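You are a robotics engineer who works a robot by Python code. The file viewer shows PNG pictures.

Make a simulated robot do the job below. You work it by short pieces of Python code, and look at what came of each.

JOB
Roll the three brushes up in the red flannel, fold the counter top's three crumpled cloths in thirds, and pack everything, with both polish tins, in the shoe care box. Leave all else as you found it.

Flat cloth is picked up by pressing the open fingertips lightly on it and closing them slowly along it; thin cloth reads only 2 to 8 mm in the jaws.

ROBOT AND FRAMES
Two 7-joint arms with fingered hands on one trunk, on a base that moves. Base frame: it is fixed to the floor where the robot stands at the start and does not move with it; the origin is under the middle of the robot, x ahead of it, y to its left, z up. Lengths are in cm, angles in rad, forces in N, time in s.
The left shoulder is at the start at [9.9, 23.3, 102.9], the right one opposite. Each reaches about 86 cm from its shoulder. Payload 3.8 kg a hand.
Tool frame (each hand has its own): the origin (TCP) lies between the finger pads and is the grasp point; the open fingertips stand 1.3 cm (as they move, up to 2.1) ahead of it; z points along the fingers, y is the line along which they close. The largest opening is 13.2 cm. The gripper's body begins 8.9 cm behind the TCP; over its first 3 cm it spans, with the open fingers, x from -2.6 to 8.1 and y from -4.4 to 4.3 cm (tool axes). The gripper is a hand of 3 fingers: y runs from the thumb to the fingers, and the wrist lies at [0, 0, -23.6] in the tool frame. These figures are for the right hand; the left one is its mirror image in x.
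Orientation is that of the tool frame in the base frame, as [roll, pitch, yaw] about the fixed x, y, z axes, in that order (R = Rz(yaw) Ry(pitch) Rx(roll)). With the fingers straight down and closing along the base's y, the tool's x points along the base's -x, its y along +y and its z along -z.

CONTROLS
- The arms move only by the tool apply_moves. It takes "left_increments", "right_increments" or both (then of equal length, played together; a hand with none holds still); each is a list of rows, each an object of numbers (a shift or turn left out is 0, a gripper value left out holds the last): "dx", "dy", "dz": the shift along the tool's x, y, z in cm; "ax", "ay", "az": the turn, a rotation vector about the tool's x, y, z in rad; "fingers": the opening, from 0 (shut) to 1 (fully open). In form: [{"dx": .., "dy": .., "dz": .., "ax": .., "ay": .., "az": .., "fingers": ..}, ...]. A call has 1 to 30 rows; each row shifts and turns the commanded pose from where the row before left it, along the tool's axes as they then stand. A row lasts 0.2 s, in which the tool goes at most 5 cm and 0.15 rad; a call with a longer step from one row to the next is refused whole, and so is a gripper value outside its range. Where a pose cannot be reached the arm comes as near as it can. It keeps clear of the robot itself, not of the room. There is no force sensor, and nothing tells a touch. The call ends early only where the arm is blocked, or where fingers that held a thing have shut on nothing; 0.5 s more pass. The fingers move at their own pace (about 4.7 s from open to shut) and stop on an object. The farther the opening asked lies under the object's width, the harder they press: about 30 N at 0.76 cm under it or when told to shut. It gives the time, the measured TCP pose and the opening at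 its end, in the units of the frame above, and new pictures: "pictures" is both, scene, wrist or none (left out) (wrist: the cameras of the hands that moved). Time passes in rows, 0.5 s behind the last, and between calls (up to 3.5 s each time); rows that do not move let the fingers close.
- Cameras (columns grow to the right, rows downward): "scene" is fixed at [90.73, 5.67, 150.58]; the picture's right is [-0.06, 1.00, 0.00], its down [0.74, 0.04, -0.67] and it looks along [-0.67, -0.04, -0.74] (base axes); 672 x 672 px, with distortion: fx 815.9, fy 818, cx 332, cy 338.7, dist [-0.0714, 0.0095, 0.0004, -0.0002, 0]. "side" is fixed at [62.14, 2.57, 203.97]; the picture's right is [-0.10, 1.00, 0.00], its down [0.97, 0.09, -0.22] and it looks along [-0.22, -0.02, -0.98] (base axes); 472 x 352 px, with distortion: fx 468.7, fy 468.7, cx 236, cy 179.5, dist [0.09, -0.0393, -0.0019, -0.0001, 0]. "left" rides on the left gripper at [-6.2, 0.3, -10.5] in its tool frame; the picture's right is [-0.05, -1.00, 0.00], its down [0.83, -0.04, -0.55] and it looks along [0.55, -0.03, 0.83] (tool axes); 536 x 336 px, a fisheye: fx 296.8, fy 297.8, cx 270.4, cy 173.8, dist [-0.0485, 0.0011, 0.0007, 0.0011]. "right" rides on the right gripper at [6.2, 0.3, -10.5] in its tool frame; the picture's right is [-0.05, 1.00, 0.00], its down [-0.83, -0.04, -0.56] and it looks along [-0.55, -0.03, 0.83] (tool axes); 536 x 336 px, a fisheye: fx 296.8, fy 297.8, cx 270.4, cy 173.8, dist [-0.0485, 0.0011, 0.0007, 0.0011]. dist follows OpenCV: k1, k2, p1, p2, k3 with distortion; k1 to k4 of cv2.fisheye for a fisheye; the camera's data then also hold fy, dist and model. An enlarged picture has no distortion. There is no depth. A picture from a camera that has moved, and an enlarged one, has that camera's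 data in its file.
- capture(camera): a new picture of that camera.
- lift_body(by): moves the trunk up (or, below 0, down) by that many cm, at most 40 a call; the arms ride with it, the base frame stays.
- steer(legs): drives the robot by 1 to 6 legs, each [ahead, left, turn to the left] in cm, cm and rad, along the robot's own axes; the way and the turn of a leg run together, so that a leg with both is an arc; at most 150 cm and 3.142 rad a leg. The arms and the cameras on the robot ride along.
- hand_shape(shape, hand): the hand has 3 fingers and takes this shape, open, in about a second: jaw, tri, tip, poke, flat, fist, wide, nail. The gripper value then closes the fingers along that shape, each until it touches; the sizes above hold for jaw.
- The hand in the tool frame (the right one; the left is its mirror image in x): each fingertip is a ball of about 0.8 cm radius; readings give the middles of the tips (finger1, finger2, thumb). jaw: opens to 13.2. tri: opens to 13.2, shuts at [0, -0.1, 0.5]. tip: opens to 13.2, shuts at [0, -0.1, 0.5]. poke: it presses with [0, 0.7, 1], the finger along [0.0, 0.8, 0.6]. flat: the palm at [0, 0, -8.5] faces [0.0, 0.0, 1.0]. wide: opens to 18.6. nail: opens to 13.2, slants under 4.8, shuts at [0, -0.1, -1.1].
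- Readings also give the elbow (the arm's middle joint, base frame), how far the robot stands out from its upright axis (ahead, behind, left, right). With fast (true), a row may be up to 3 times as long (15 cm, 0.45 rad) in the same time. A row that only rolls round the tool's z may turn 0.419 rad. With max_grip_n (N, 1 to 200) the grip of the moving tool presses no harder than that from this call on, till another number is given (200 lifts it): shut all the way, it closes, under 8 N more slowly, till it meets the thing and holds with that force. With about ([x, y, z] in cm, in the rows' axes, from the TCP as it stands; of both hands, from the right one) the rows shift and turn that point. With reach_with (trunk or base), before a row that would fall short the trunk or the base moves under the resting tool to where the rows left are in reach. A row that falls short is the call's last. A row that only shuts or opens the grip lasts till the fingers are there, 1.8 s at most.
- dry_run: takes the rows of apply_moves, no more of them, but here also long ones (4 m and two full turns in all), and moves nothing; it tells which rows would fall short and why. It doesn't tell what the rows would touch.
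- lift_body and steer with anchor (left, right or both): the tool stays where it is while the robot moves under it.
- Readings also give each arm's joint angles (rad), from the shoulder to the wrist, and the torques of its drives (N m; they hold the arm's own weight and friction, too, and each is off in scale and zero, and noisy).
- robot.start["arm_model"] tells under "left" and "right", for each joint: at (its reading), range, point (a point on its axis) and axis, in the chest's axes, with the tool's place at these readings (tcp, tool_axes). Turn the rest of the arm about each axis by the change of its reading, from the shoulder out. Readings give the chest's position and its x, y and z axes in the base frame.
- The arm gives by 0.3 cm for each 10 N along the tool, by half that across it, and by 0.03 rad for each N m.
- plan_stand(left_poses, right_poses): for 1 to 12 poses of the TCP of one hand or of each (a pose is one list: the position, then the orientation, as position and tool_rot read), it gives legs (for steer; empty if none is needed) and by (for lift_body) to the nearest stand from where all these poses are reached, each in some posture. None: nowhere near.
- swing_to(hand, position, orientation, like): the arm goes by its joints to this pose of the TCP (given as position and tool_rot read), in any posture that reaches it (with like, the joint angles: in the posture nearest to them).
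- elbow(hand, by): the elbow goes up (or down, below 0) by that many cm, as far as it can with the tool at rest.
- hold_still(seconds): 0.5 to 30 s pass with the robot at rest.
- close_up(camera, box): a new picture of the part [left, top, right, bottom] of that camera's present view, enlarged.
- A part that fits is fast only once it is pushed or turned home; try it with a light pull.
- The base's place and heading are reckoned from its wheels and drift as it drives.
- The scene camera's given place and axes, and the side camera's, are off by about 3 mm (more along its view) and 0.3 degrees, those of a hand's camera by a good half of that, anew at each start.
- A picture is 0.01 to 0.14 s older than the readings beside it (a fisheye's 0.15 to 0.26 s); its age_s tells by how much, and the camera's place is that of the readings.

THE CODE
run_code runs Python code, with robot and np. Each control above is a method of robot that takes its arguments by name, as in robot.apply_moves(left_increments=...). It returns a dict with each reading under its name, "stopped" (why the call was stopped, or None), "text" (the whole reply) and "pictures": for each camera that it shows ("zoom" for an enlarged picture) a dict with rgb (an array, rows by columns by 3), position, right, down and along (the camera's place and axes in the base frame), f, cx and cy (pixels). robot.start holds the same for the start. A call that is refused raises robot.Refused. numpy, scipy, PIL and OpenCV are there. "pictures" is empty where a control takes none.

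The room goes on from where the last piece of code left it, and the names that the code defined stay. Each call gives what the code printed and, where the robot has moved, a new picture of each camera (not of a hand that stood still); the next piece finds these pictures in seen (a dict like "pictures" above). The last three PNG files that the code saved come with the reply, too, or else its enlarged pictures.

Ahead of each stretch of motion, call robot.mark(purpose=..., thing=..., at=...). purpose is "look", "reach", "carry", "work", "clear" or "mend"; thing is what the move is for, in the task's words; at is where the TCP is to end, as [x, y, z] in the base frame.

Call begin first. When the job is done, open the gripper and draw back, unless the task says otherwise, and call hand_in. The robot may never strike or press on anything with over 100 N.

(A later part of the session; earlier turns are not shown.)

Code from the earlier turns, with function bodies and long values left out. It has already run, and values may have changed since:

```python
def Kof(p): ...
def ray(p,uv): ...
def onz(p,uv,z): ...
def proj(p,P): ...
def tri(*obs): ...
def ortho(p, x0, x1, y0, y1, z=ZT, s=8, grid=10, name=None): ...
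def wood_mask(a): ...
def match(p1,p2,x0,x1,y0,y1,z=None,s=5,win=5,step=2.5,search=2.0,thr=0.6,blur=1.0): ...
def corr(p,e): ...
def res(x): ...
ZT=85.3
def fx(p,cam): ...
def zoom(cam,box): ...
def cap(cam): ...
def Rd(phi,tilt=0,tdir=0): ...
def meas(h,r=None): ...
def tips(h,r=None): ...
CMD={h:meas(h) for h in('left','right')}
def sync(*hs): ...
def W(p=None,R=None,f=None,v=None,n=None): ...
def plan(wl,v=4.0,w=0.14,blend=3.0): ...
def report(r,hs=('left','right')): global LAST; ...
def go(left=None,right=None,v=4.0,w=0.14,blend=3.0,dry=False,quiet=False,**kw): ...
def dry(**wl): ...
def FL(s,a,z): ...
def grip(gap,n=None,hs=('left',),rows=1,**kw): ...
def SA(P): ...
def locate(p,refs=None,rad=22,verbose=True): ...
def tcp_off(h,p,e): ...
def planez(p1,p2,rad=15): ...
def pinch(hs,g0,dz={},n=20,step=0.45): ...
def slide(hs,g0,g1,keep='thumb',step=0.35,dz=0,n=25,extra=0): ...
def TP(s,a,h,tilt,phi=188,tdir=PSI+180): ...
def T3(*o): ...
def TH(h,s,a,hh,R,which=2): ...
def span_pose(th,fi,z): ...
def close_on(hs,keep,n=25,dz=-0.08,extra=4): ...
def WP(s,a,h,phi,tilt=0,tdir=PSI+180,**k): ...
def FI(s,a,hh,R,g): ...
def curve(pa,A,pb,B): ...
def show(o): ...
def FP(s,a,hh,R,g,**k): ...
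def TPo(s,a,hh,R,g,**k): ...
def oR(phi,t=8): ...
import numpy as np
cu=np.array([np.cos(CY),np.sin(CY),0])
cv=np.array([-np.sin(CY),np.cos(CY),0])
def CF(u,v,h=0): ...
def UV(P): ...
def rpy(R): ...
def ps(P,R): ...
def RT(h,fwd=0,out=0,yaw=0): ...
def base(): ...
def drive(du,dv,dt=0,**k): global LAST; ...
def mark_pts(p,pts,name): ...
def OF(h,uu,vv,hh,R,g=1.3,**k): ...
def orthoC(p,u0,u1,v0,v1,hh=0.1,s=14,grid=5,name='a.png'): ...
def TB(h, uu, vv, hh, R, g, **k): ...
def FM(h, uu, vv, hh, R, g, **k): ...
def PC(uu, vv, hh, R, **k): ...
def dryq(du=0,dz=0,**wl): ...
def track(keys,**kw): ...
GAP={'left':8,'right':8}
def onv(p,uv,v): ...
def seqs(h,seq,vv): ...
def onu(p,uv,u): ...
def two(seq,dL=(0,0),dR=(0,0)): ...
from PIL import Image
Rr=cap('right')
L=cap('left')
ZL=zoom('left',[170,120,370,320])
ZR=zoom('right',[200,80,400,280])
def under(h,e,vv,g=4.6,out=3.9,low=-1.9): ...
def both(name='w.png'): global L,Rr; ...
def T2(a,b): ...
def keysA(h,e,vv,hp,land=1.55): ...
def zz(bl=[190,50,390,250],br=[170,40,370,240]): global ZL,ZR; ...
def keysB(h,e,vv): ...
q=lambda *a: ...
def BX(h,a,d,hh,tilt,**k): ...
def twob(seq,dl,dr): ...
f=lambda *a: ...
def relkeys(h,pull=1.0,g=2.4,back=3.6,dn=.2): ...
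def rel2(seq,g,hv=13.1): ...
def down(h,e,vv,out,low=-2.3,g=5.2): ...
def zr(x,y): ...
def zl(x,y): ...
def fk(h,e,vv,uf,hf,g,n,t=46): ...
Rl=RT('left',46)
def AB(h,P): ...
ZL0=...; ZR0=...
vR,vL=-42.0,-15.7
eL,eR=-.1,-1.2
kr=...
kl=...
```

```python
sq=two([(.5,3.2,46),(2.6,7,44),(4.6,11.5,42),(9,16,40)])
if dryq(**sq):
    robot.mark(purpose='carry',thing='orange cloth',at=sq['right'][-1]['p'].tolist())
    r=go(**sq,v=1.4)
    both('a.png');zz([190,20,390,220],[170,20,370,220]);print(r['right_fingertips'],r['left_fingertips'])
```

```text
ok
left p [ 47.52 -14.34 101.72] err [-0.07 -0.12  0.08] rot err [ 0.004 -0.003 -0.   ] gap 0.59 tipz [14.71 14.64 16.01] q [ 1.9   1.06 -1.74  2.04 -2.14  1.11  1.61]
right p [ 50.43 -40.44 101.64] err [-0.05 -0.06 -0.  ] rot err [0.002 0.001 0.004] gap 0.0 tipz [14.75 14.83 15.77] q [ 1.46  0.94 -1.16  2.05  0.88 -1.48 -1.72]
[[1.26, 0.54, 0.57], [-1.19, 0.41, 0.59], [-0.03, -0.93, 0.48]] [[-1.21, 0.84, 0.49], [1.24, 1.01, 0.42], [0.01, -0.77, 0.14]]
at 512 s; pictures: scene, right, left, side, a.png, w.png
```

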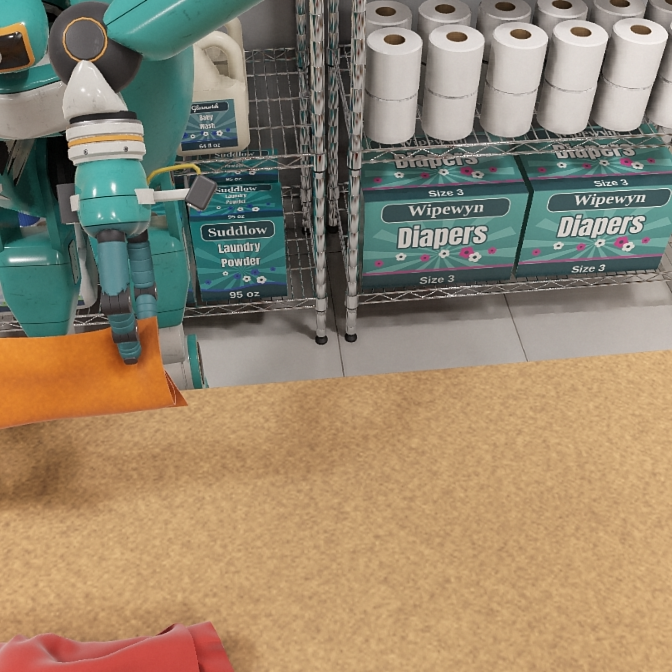

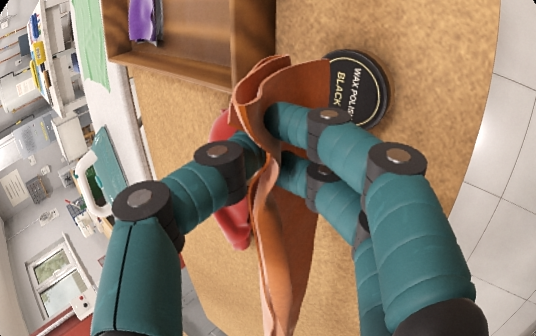

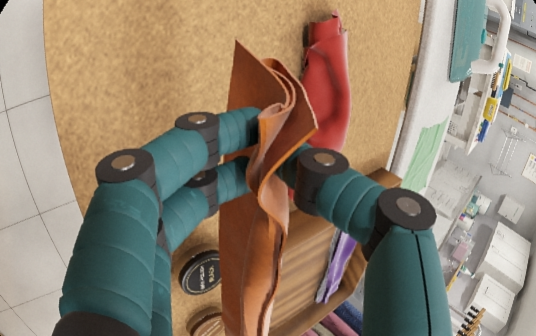

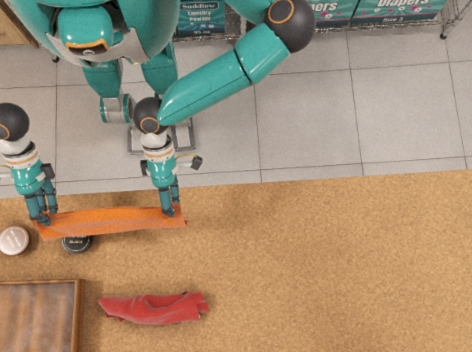

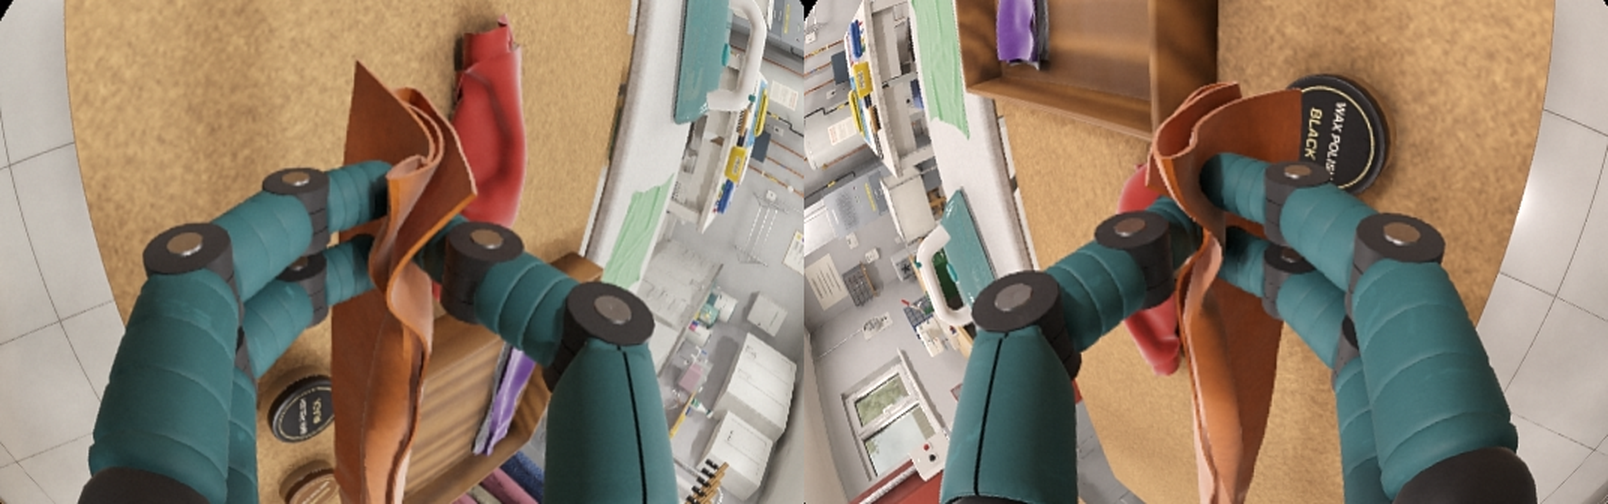

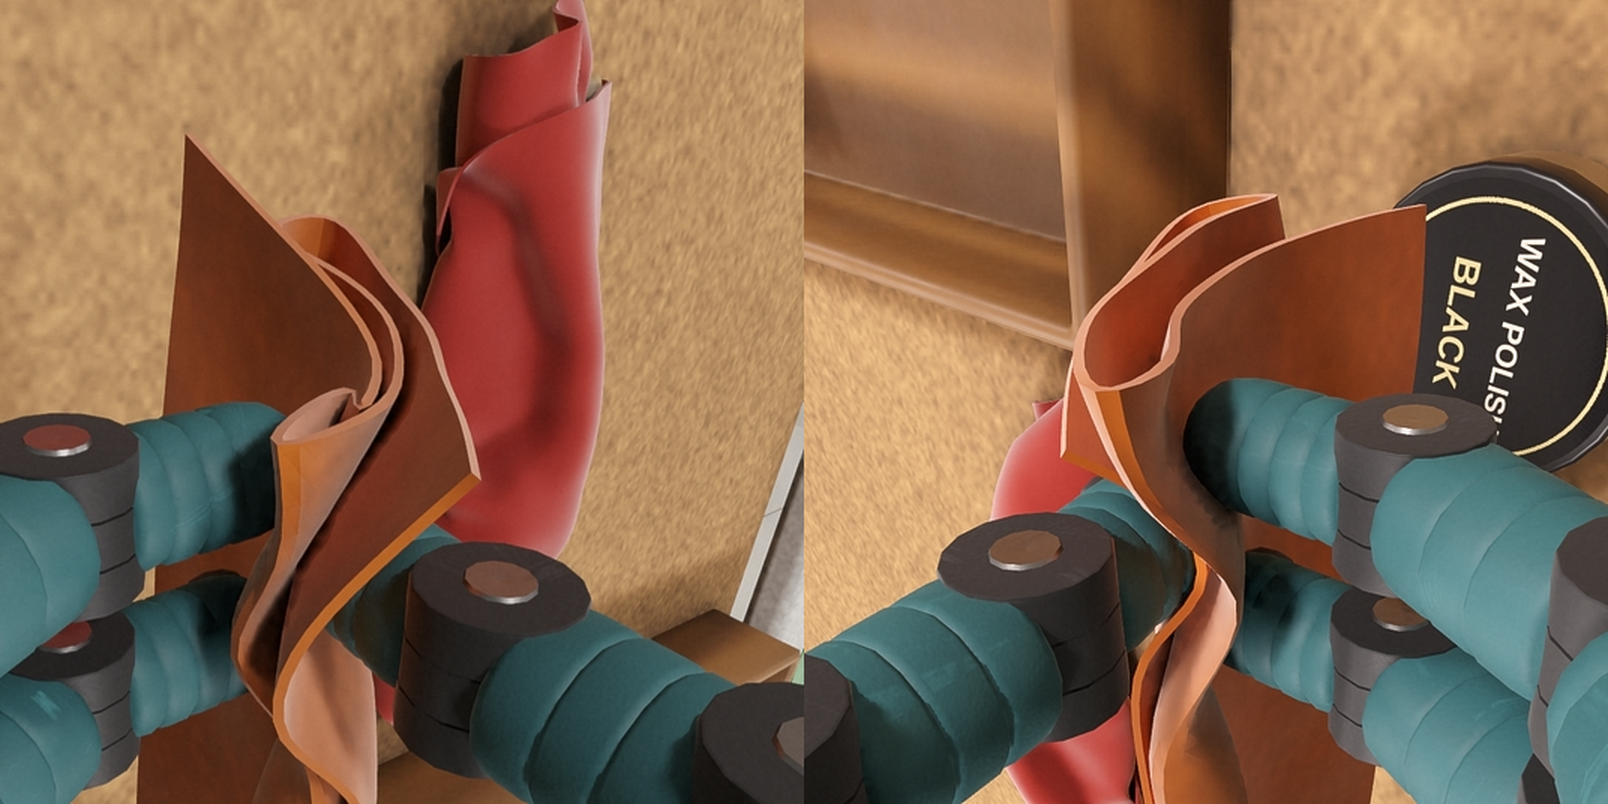

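```python
Sc=cap('scene');S=cap('side')
print('side/scene: left bottom',T2((Sc,[188,405]),(S,[187,225])), 'with wrist',T2((Sc,[188,405]),(ZL,zl(186,135))))
print('right bottom',T2((S,[43,240]),(ZR,zr(1425,206))),'right fold',T2((S,[42,240]),(ZR,zr(1275,196))))
print(UV(tips('left')),UV(tips('right')))
robot.mark(purpose='carry',thing='orange cloth',at=(CMD['right'][0]+16.3*cu-29.5*cv).tolist())
r=drive(16.4,-29.8,-base()[2]-.01)
both();print(UV(tips('left')),UV(tips('right')))
orthoC(L,15,60,-60,-33,6,s=18,name='a.png');orthoC(Rr,15,60,-82,-55,6,s=18,name='b.png')
A=np.hstack([np.array(Image.open('b.png')),np.array(Image.open('a.png'))]);Image.fromarray(A).save('a.png')
```

```text
side/scene: left bottom ([11.57, -10.96, 11.66], [0.47, 0.47]) with wrist ([10.65, -11.27, 10.59], [0.62, 0.62])
right bottom ([11.53, -44.79, 5.98], [1.28, 1.28]) right fold ([12.44, -44.71, 8.53], [0.36, 0.36])
[[  8.2  -14.6   15.51]
 [  8.02 -17.05  15.44]
 [  9.2  -15.82  16.81]] [[  7.41 -43.31  15.55]
 [  7.51 -40.86  15.63]
 [  8.47 -42.02  16.57]]
base [-2.994e+01 -5.934e+01 -1.000e-02] None [56.0, 28.0, 48.0, 47.0]
[[ 24.15 -44.18  15.55]
 [ 23.96 -46.63  15.48]
 [ 25.15 -45.42  16.85]] [[ 23.12 -72.88  15.59]
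 [ 23.24 -70.43  15.67]
 [ 24.19 -71.6   16.61]]
at 516 s; pictures: scene, right, left, side, w.png, b.png, a.png
```

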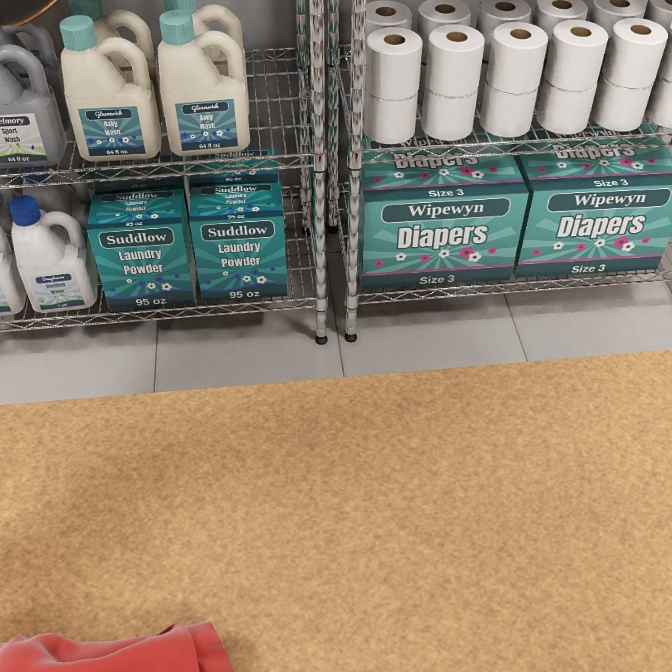

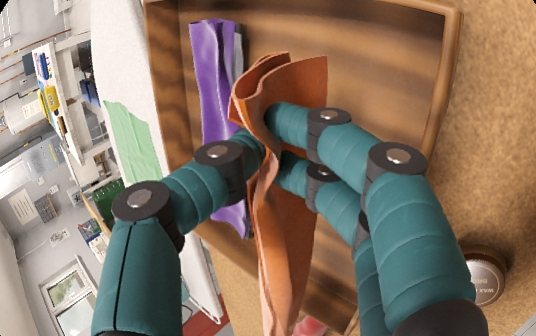

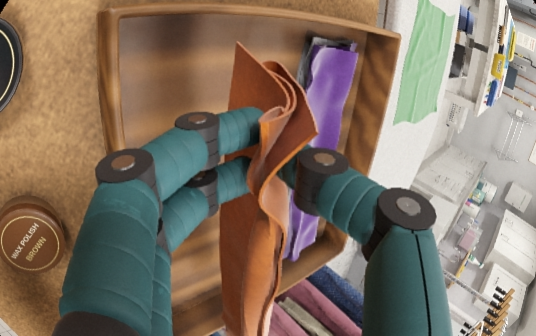

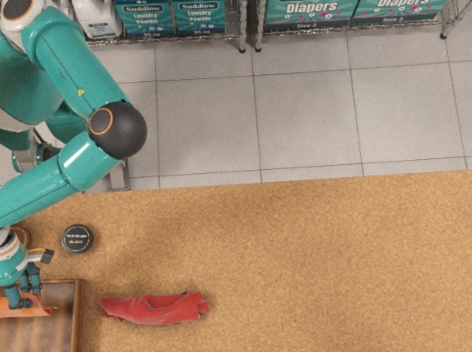

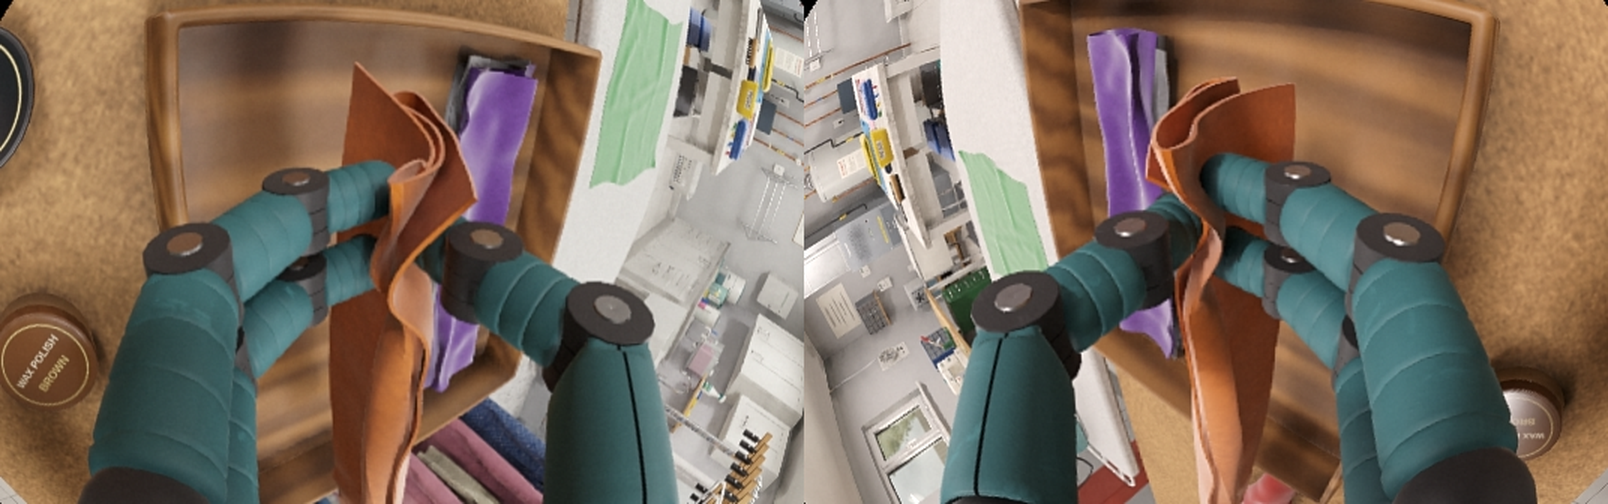

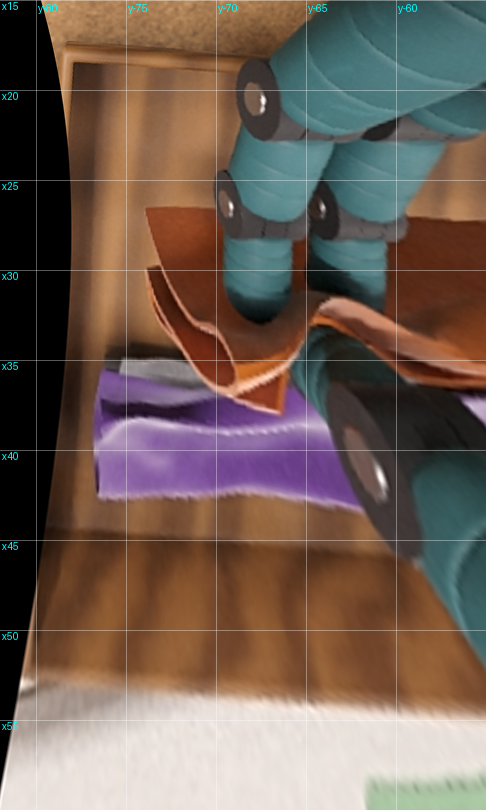

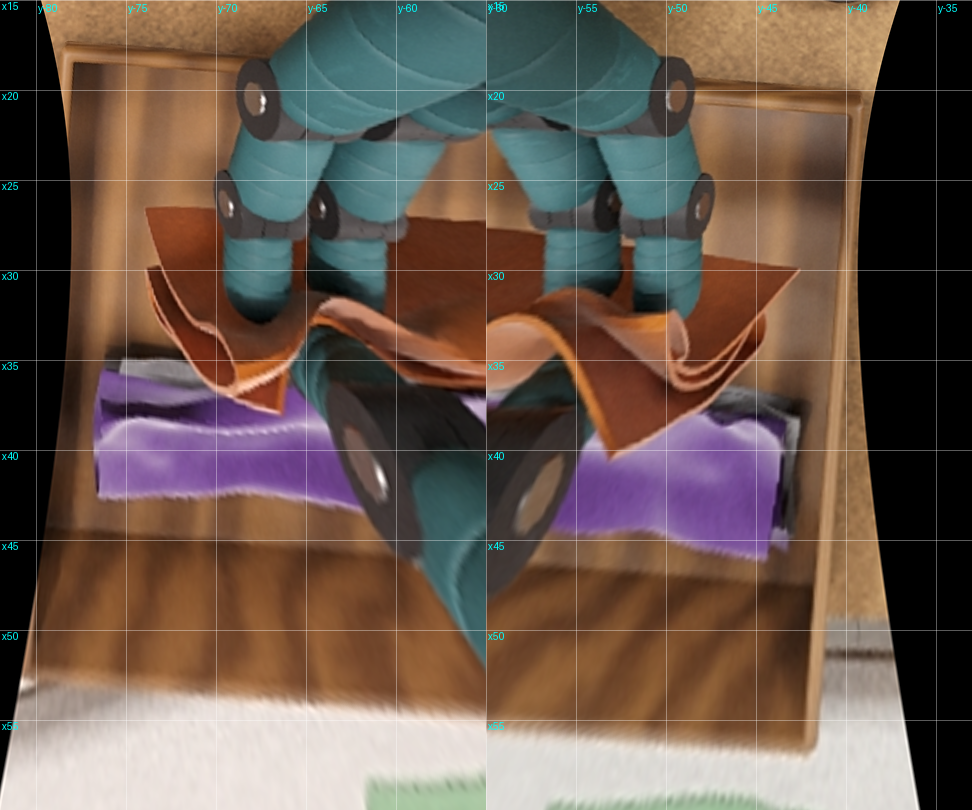

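```python
BOX=dict(left=np.array([21.3,-39.85]),right=np.array([18.95,-76.0]),th=-.063)
ea=np.array([np.cos(BOX['th']),np.sin(BOX['th']),0]);eb=np.array([-ea[1],ea[0],0])
dl,dr=5.75,4.3
sq=twob([(14,15.8,43),(24.5,13,45),(28.4,10.2,48)],dl,dr)
print(np.linalg.norm(CMD['left'][0]-CMD['right'][0]),np.linalg.norm(sq['left'][0]['p']-sq['right'][0]['p']))
Lh,Rh=L,Rr
if dryq(**sq):
    robot.mark(purpose='carry',thing='orange cloth',at=BX('right',24.3,dr,4.9,40)['p'].tolist())
    r=go(**sq,v=2.2)
    both('a.png');zz([100,10,340,250],[220,10,460,250])
```

```text
26.258272982052727 26.176328117294272
ok
left p [ 92.3  -39.49  95.8 ] err [ 0.05 -0.09 -0.  ] rot err [-0.004 -0.002  0.001] gap 0.59 tipz [ 8.74  8.67 10.03] q [ 1.66  0.5  -1.69  0.75 -1.89  0.62  0.9 ]
right p [ 94.51 -65.63  95.84] err [-0.   -0.15  0.04] rot err [ 0.    -0.002 -0.002] gap 0.0 tipz [ 8.96  9.04 10.11] q [ 1.48  0.51 -1.22  0.87  0.78 -0.9  -2.17]
at 519 s; pictures: scene, right, left, side, a.png, w.png
```

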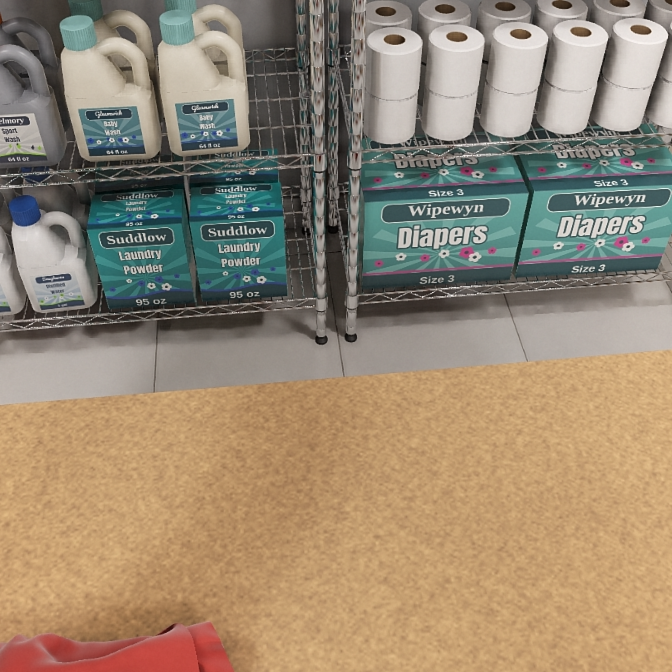

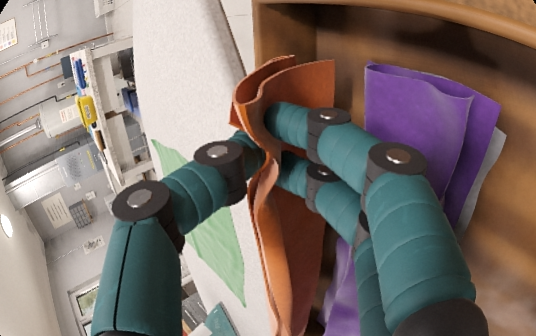

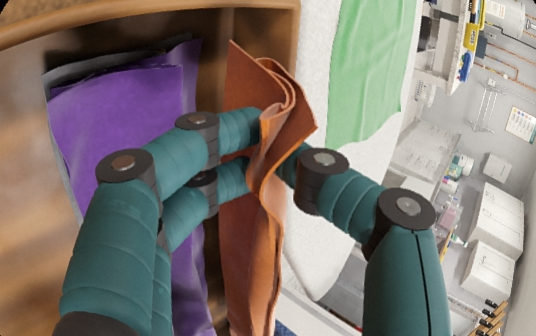

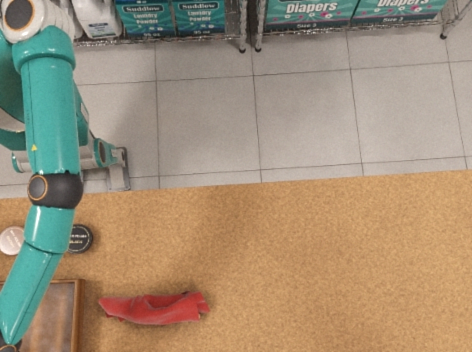

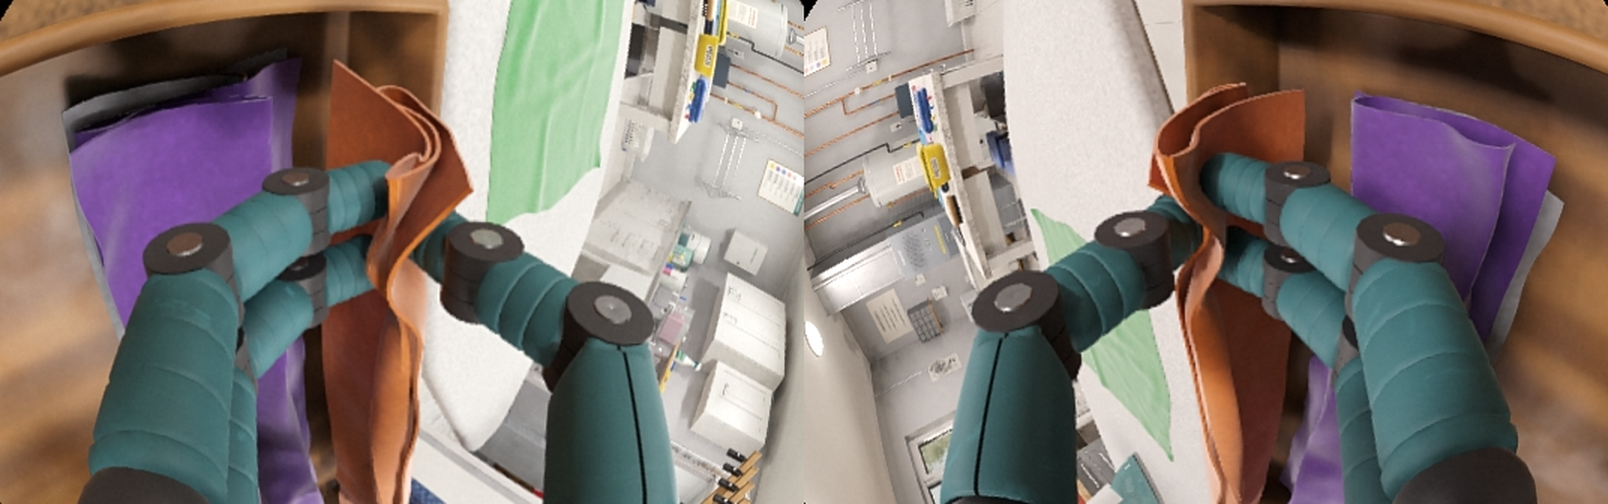

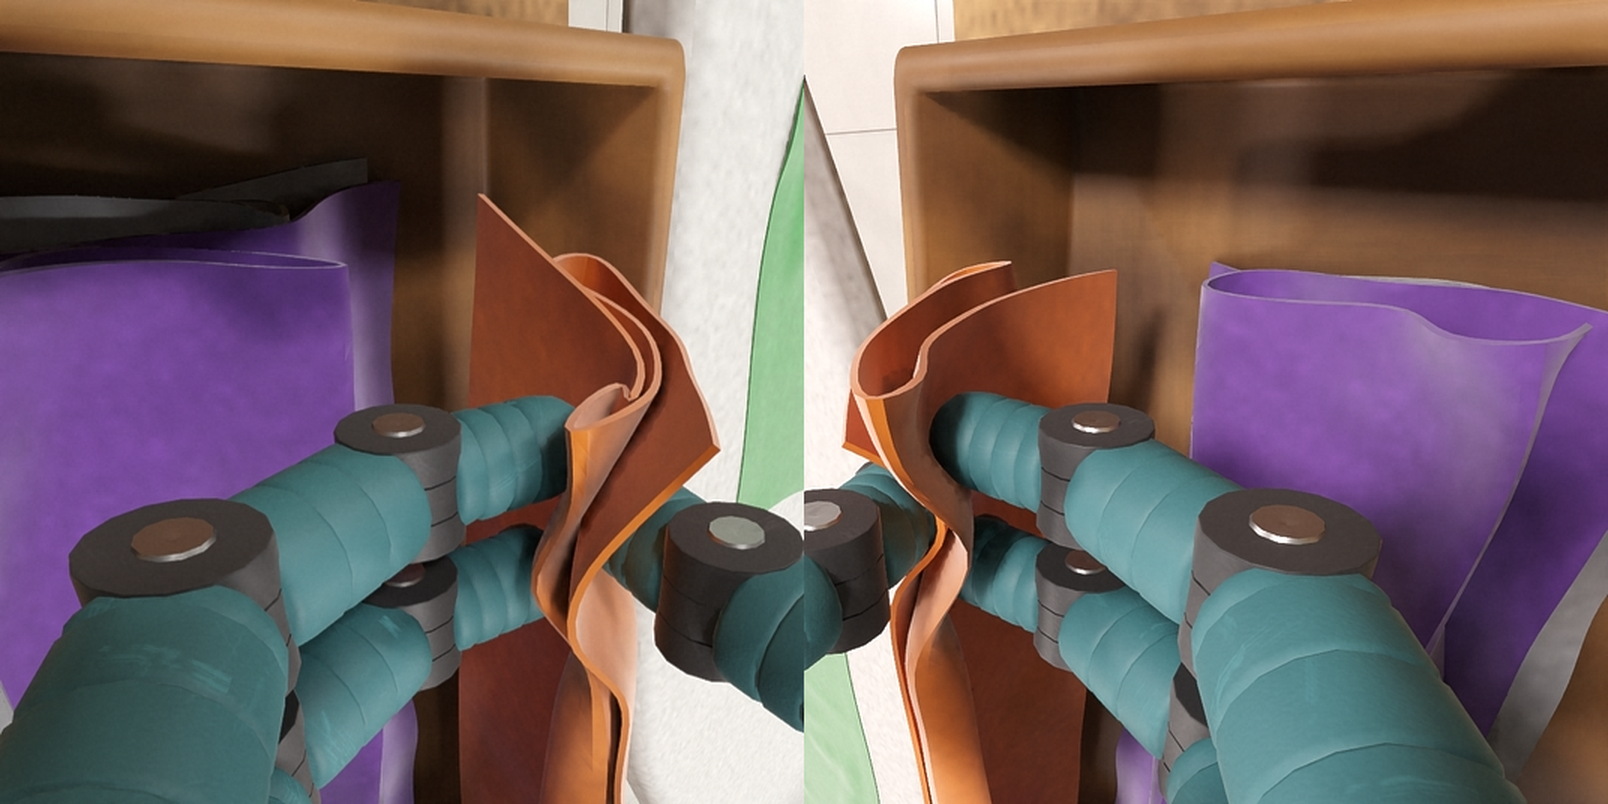

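```python
def T3(h,a,b):
    X,e=tri(a,b);return AB(h,X),round(X[2]-ZT,2),e
print('L purple far fold',T3('left',(Lh,f(536,80)),(L,f(272,97))))
print('L purple near top corner',T3('left',(Lh,f(470,88)),(L,f(70,153))))
print('R purple far fold',T3('right',(Rh,f(1089-804,37)),(Rr,f(1352-804,103))))
print('R purple near fold',T3('right',(Rh,f(1156-804,33)),(Rr,f(1555-804,157))))
print('R purple top corner',T3('right',(Rh,f(1137-804,32)),(Rr,f(1516-804,143))))
print('orange R corner',[AB('right',onz(Rr,f(1303-804,90),ZT+z)) for z in (3,3.5,4,4.5)])
print('orange L corner',[AB('left',onz(L,f(336,62),ZT+z)) for z in (3.5,4,4.5,5,5.5)])
```

```text
L purple far fold ([28.35, 3.31], np.float64(3.77), [0.14, 0.14])
L purple near top corner ([21.03, 3.84], np.float64(2.84), [0.62, 0.62])
R purple far fold ([28.55, 1.78], np.float64(2.42), [0.07, 0.07])
R purple near fold ([20.48, 1.39], np.float64(2.36), [0.09, 0.09])
R purple top corner ([21.89, 1.29], np.float64(2.89), [0.11, 0.11])
orange R corner [[30.54, 1.61], [30.17, 1.48], [29.79, 1.35], [29.42, 1.22]]
orange L corner [[31.48, 2.29], [31.06, 2.2], [30.65, 2.1], [30.24, 2.01], [29.82, 1.92]]
at 519 s; pictures: none, as the robot has not moved
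```

```python
sq=dict(left=[BX('left',a,dl,hh,t) for a,hh,t in [(27.4,8.9,46),(25.9,7.0,43),(23.5,5.3,40)]],
        right=[BX('right',a,dr,hh,t) for a,hh,t in [(27.7,8.5,46),(26.0,6.5,43),(23.3,4.9,40)]])
if dryq(**sq):
    r=go(**sq,v=.9,blend=.8)
    both('a.png');zz([190,10,390,210],[170,10,370,210])
```

```text
ok
left p [ 87.53 -39.98  90.89] err [ 0.11 -0.15 -0.05] rot err [ 0.003  0.002 -0.   ] gap 0.56 tipz [3.88 3.82 5.01] q [ 1.64  0.57 -1.71  0.95 -1.89  0.71  0.97]
right p [ 89.53 -66.11  90.54] err [ 0.05 -0.18 -0.  ] rot err [-0.002 -0.001 -0.   ] gap 0.0 tipz [3.66 3.72 4.67] q [ 1.41  0.56 -1.23  1.05  0.83 -1.01 -2.13]
at 522 s; pictures: scene, right, left, side, a.png, w.png
```

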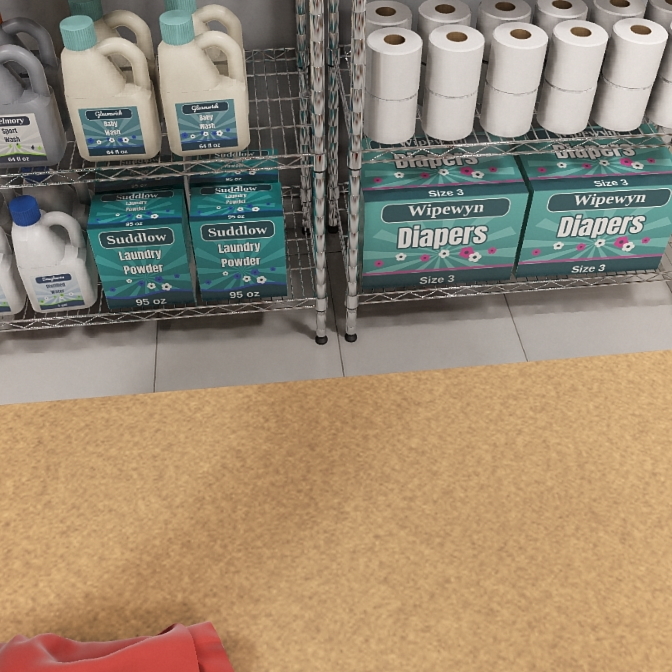

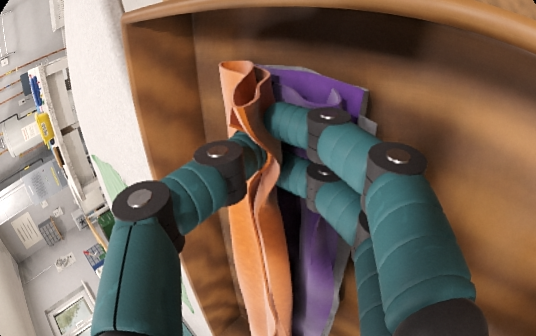

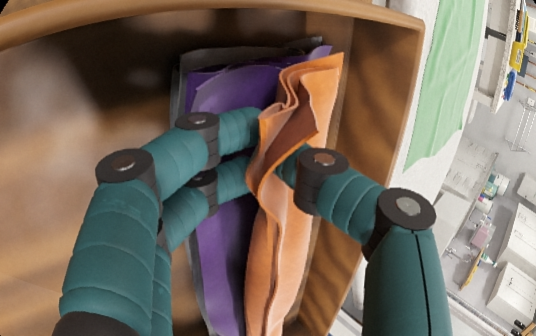

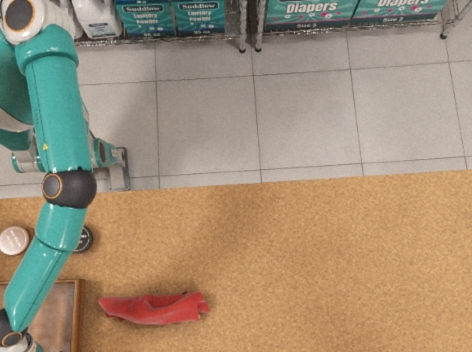

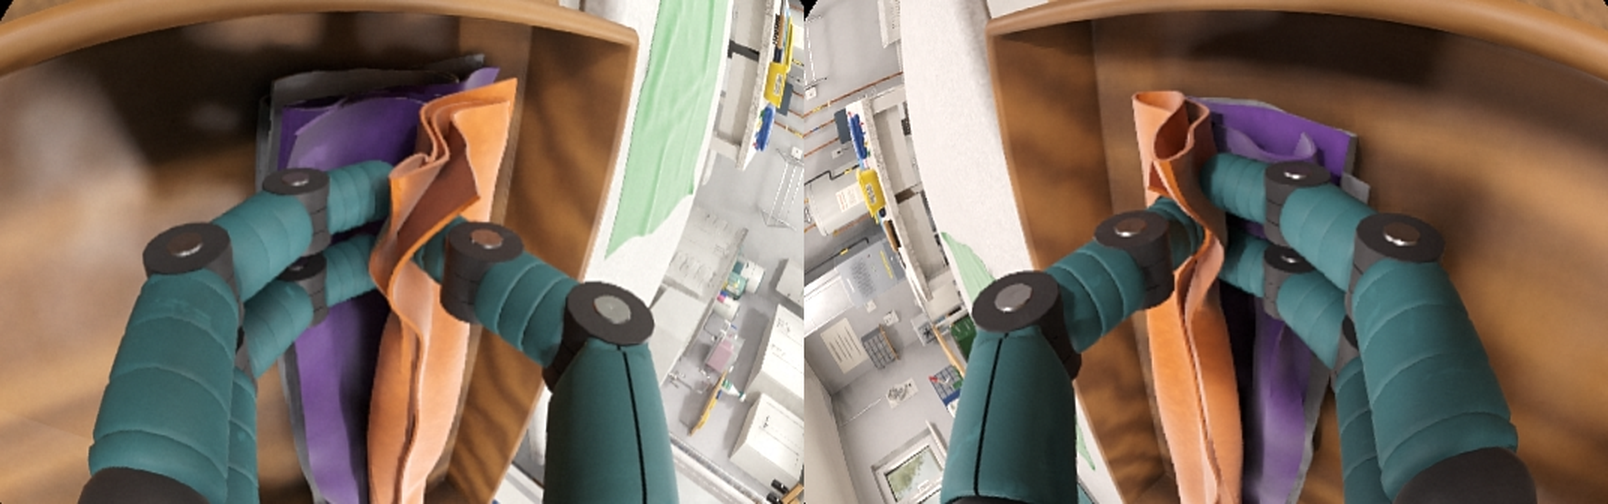

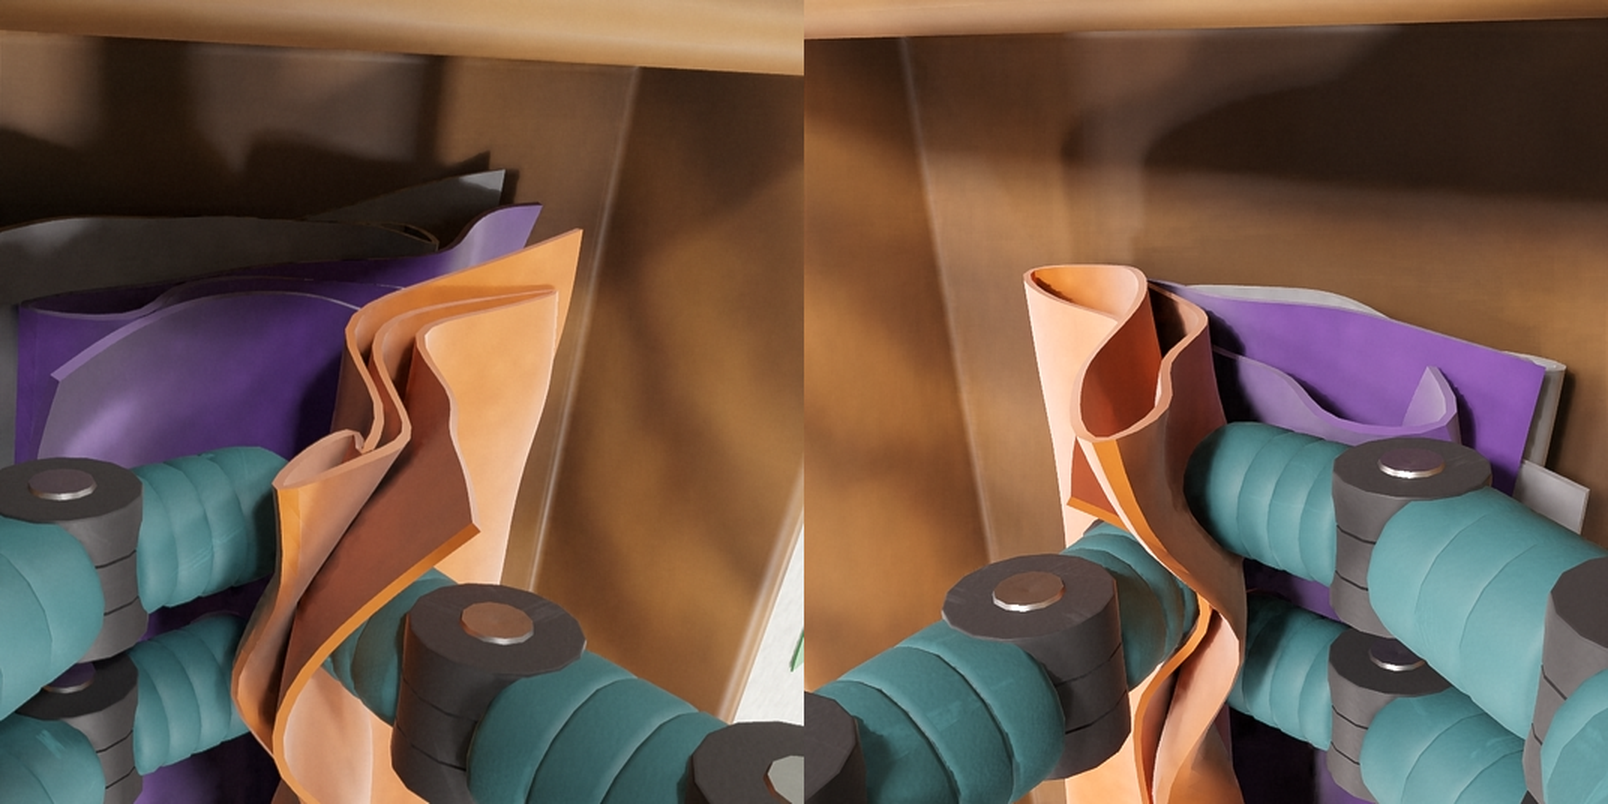

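```python
ks={h:relkeys(h,pull=.3,g=2.2,back=3.8,dn=0) for h in('left','right')}
for h,s in(('left',1),('right',-1)): ks[h]=[(tuple(np.array(k[0])+s*.15*eb),)+k[1:] for k in ks[h]]
robot.mark(purpose='clear',thing='orange cloth',at=CF(*ks['right'][-1][0]).tolist())
r=track(ks)
both('a.png');zz([220,10,420,210],[140,10,340,210]);Lq,Rq,ZLq,ZRq=L,Rr,ZL,ZR
```

```text
left p [ 82.24 -40.19  91.93] err [ 0.06 -0.04 -0.02] rot err [ 0.005  0.002 -0.   ] gap 2.39 tipz [4.24 4.19 6.78] q [ 1.69  0.74 -1.77  1.33 -2.07  0.77  1.26]
right p [ 84.38 -66.7   91.56] err [ 0.11 -0.16  0.01] rot err [-0.004  0.     0.002] gap 2.29 tipz [3.75 3.82 6.45] q [ 1.37  0.7  -1.23  1.39  0.76 -1.14 -1.96]
left [[37.92, -45.38, 5.04], [37.7, -47.67, 4.99], [40.79, -46.75, 7.58]] [[-1.17, 1.86, 0.53], [1.13, 1.94, 0.51], [0.01, -2.04, 0.47]]
right [[35.84, -74.3, 4.55], [35.95, -71.94, 4.62], [38.84, -73.32, 7.25]] [[1.21, 1.96, 0.59], [-1.15, 1.93, 0.51], [0.06, -2.03, 0.41]]
at 524 s; pictures: scene, right, left, side, a.png, w.png
```

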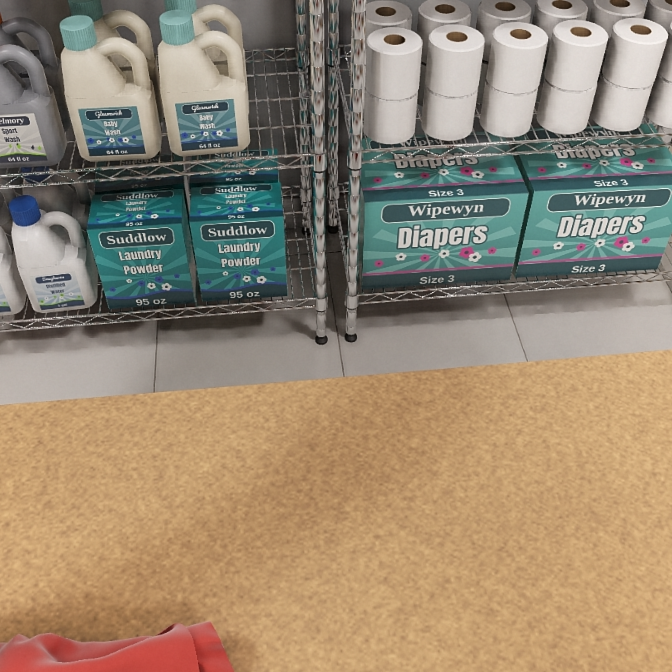

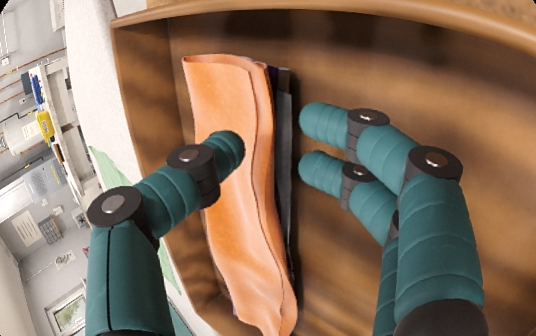

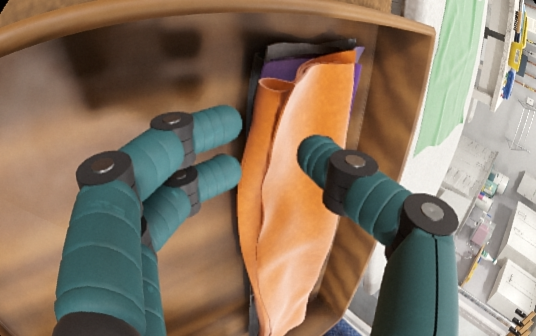

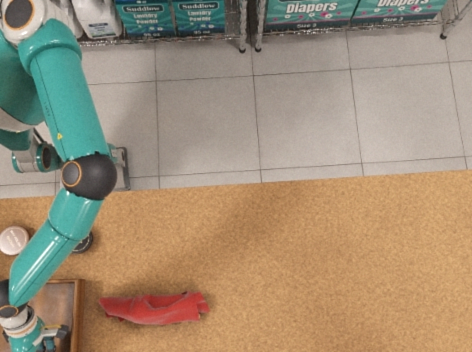

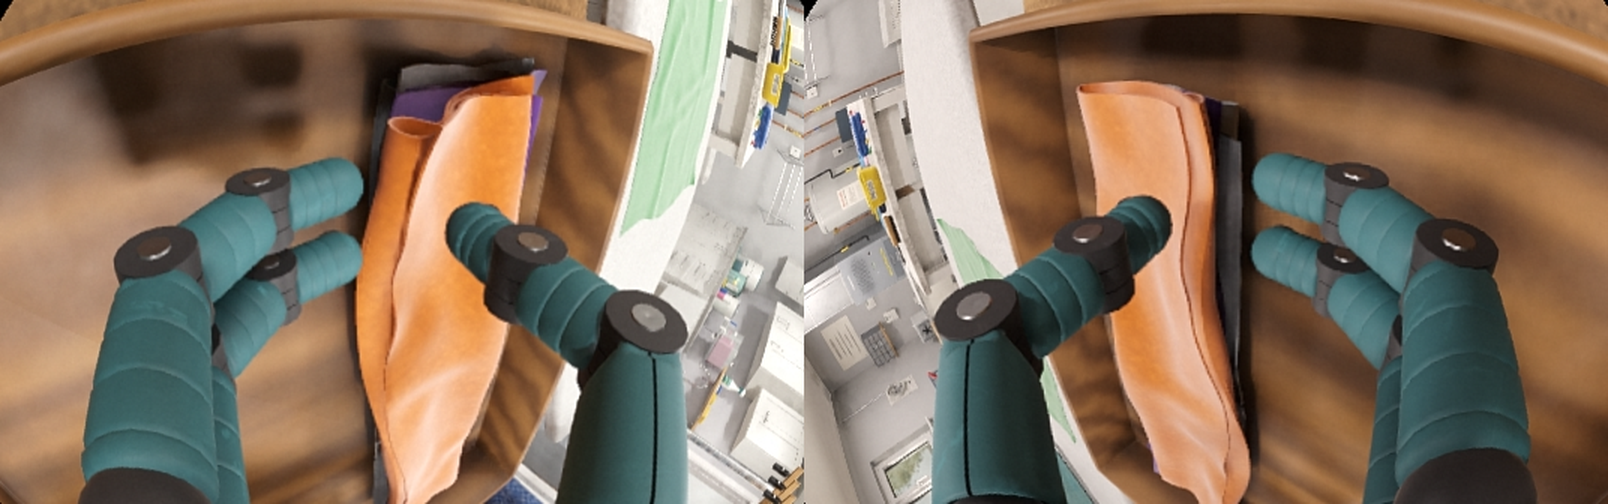

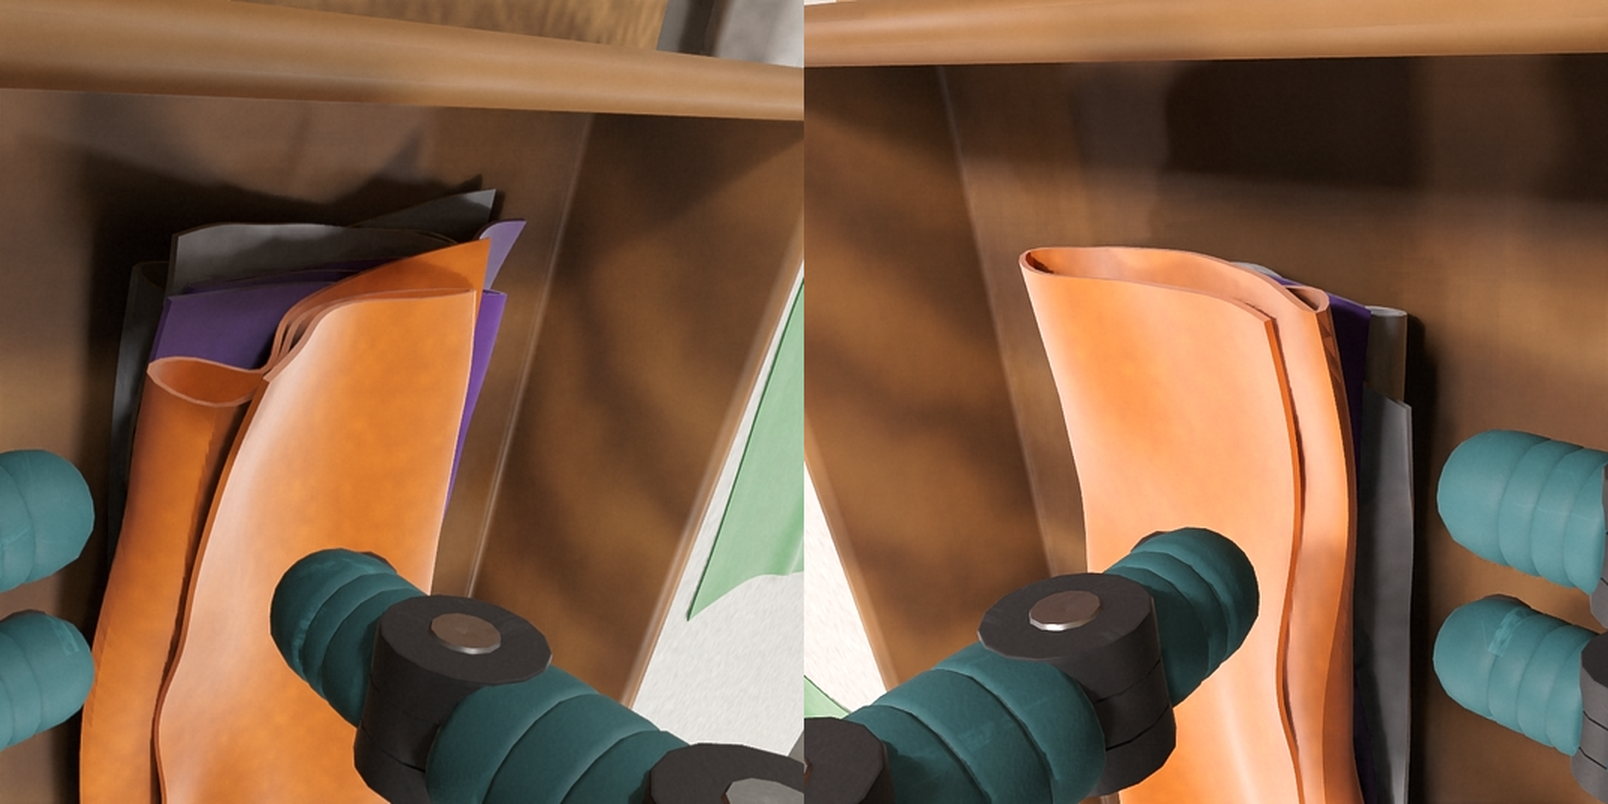

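```python
Zs=zoom('side',[85,262,220,350]);Image.fromarray(Zs['rgb']).resize((1416,int(1416*Zs['rgb'].shape[0]/Zs['rgb'].shape[1])),Image.LANCZOS).save('z.png')
Zc=zoom('scene',[0,560,250,672]);Image.fromarray(Zc['rgb']).resize((1000,1000),Image.LANCZOS).save('b.png')
orthoC(Zs,20,40,-40,-2,2.5,s=36,name='a.png')
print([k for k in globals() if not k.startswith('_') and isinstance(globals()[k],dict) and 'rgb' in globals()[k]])
import os;print(sorted(os.listdir('.'))[:80])
```

```text
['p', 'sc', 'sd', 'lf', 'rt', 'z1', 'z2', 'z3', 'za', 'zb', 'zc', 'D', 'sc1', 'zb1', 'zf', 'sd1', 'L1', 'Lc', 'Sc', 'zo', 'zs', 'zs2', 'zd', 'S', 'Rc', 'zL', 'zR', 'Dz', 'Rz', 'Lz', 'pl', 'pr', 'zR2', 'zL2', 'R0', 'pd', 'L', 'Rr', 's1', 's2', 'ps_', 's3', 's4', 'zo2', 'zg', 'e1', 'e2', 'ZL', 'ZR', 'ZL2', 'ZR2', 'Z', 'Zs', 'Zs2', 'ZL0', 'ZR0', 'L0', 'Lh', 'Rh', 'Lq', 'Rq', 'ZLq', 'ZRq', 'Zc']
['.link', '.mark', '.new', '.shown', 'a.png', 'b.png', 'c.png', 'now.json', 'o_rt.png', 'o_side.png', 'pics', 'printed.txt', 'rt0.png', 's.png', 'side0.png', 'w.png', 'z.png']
at 524 s; pictures: z.png, b.png, a.png
```

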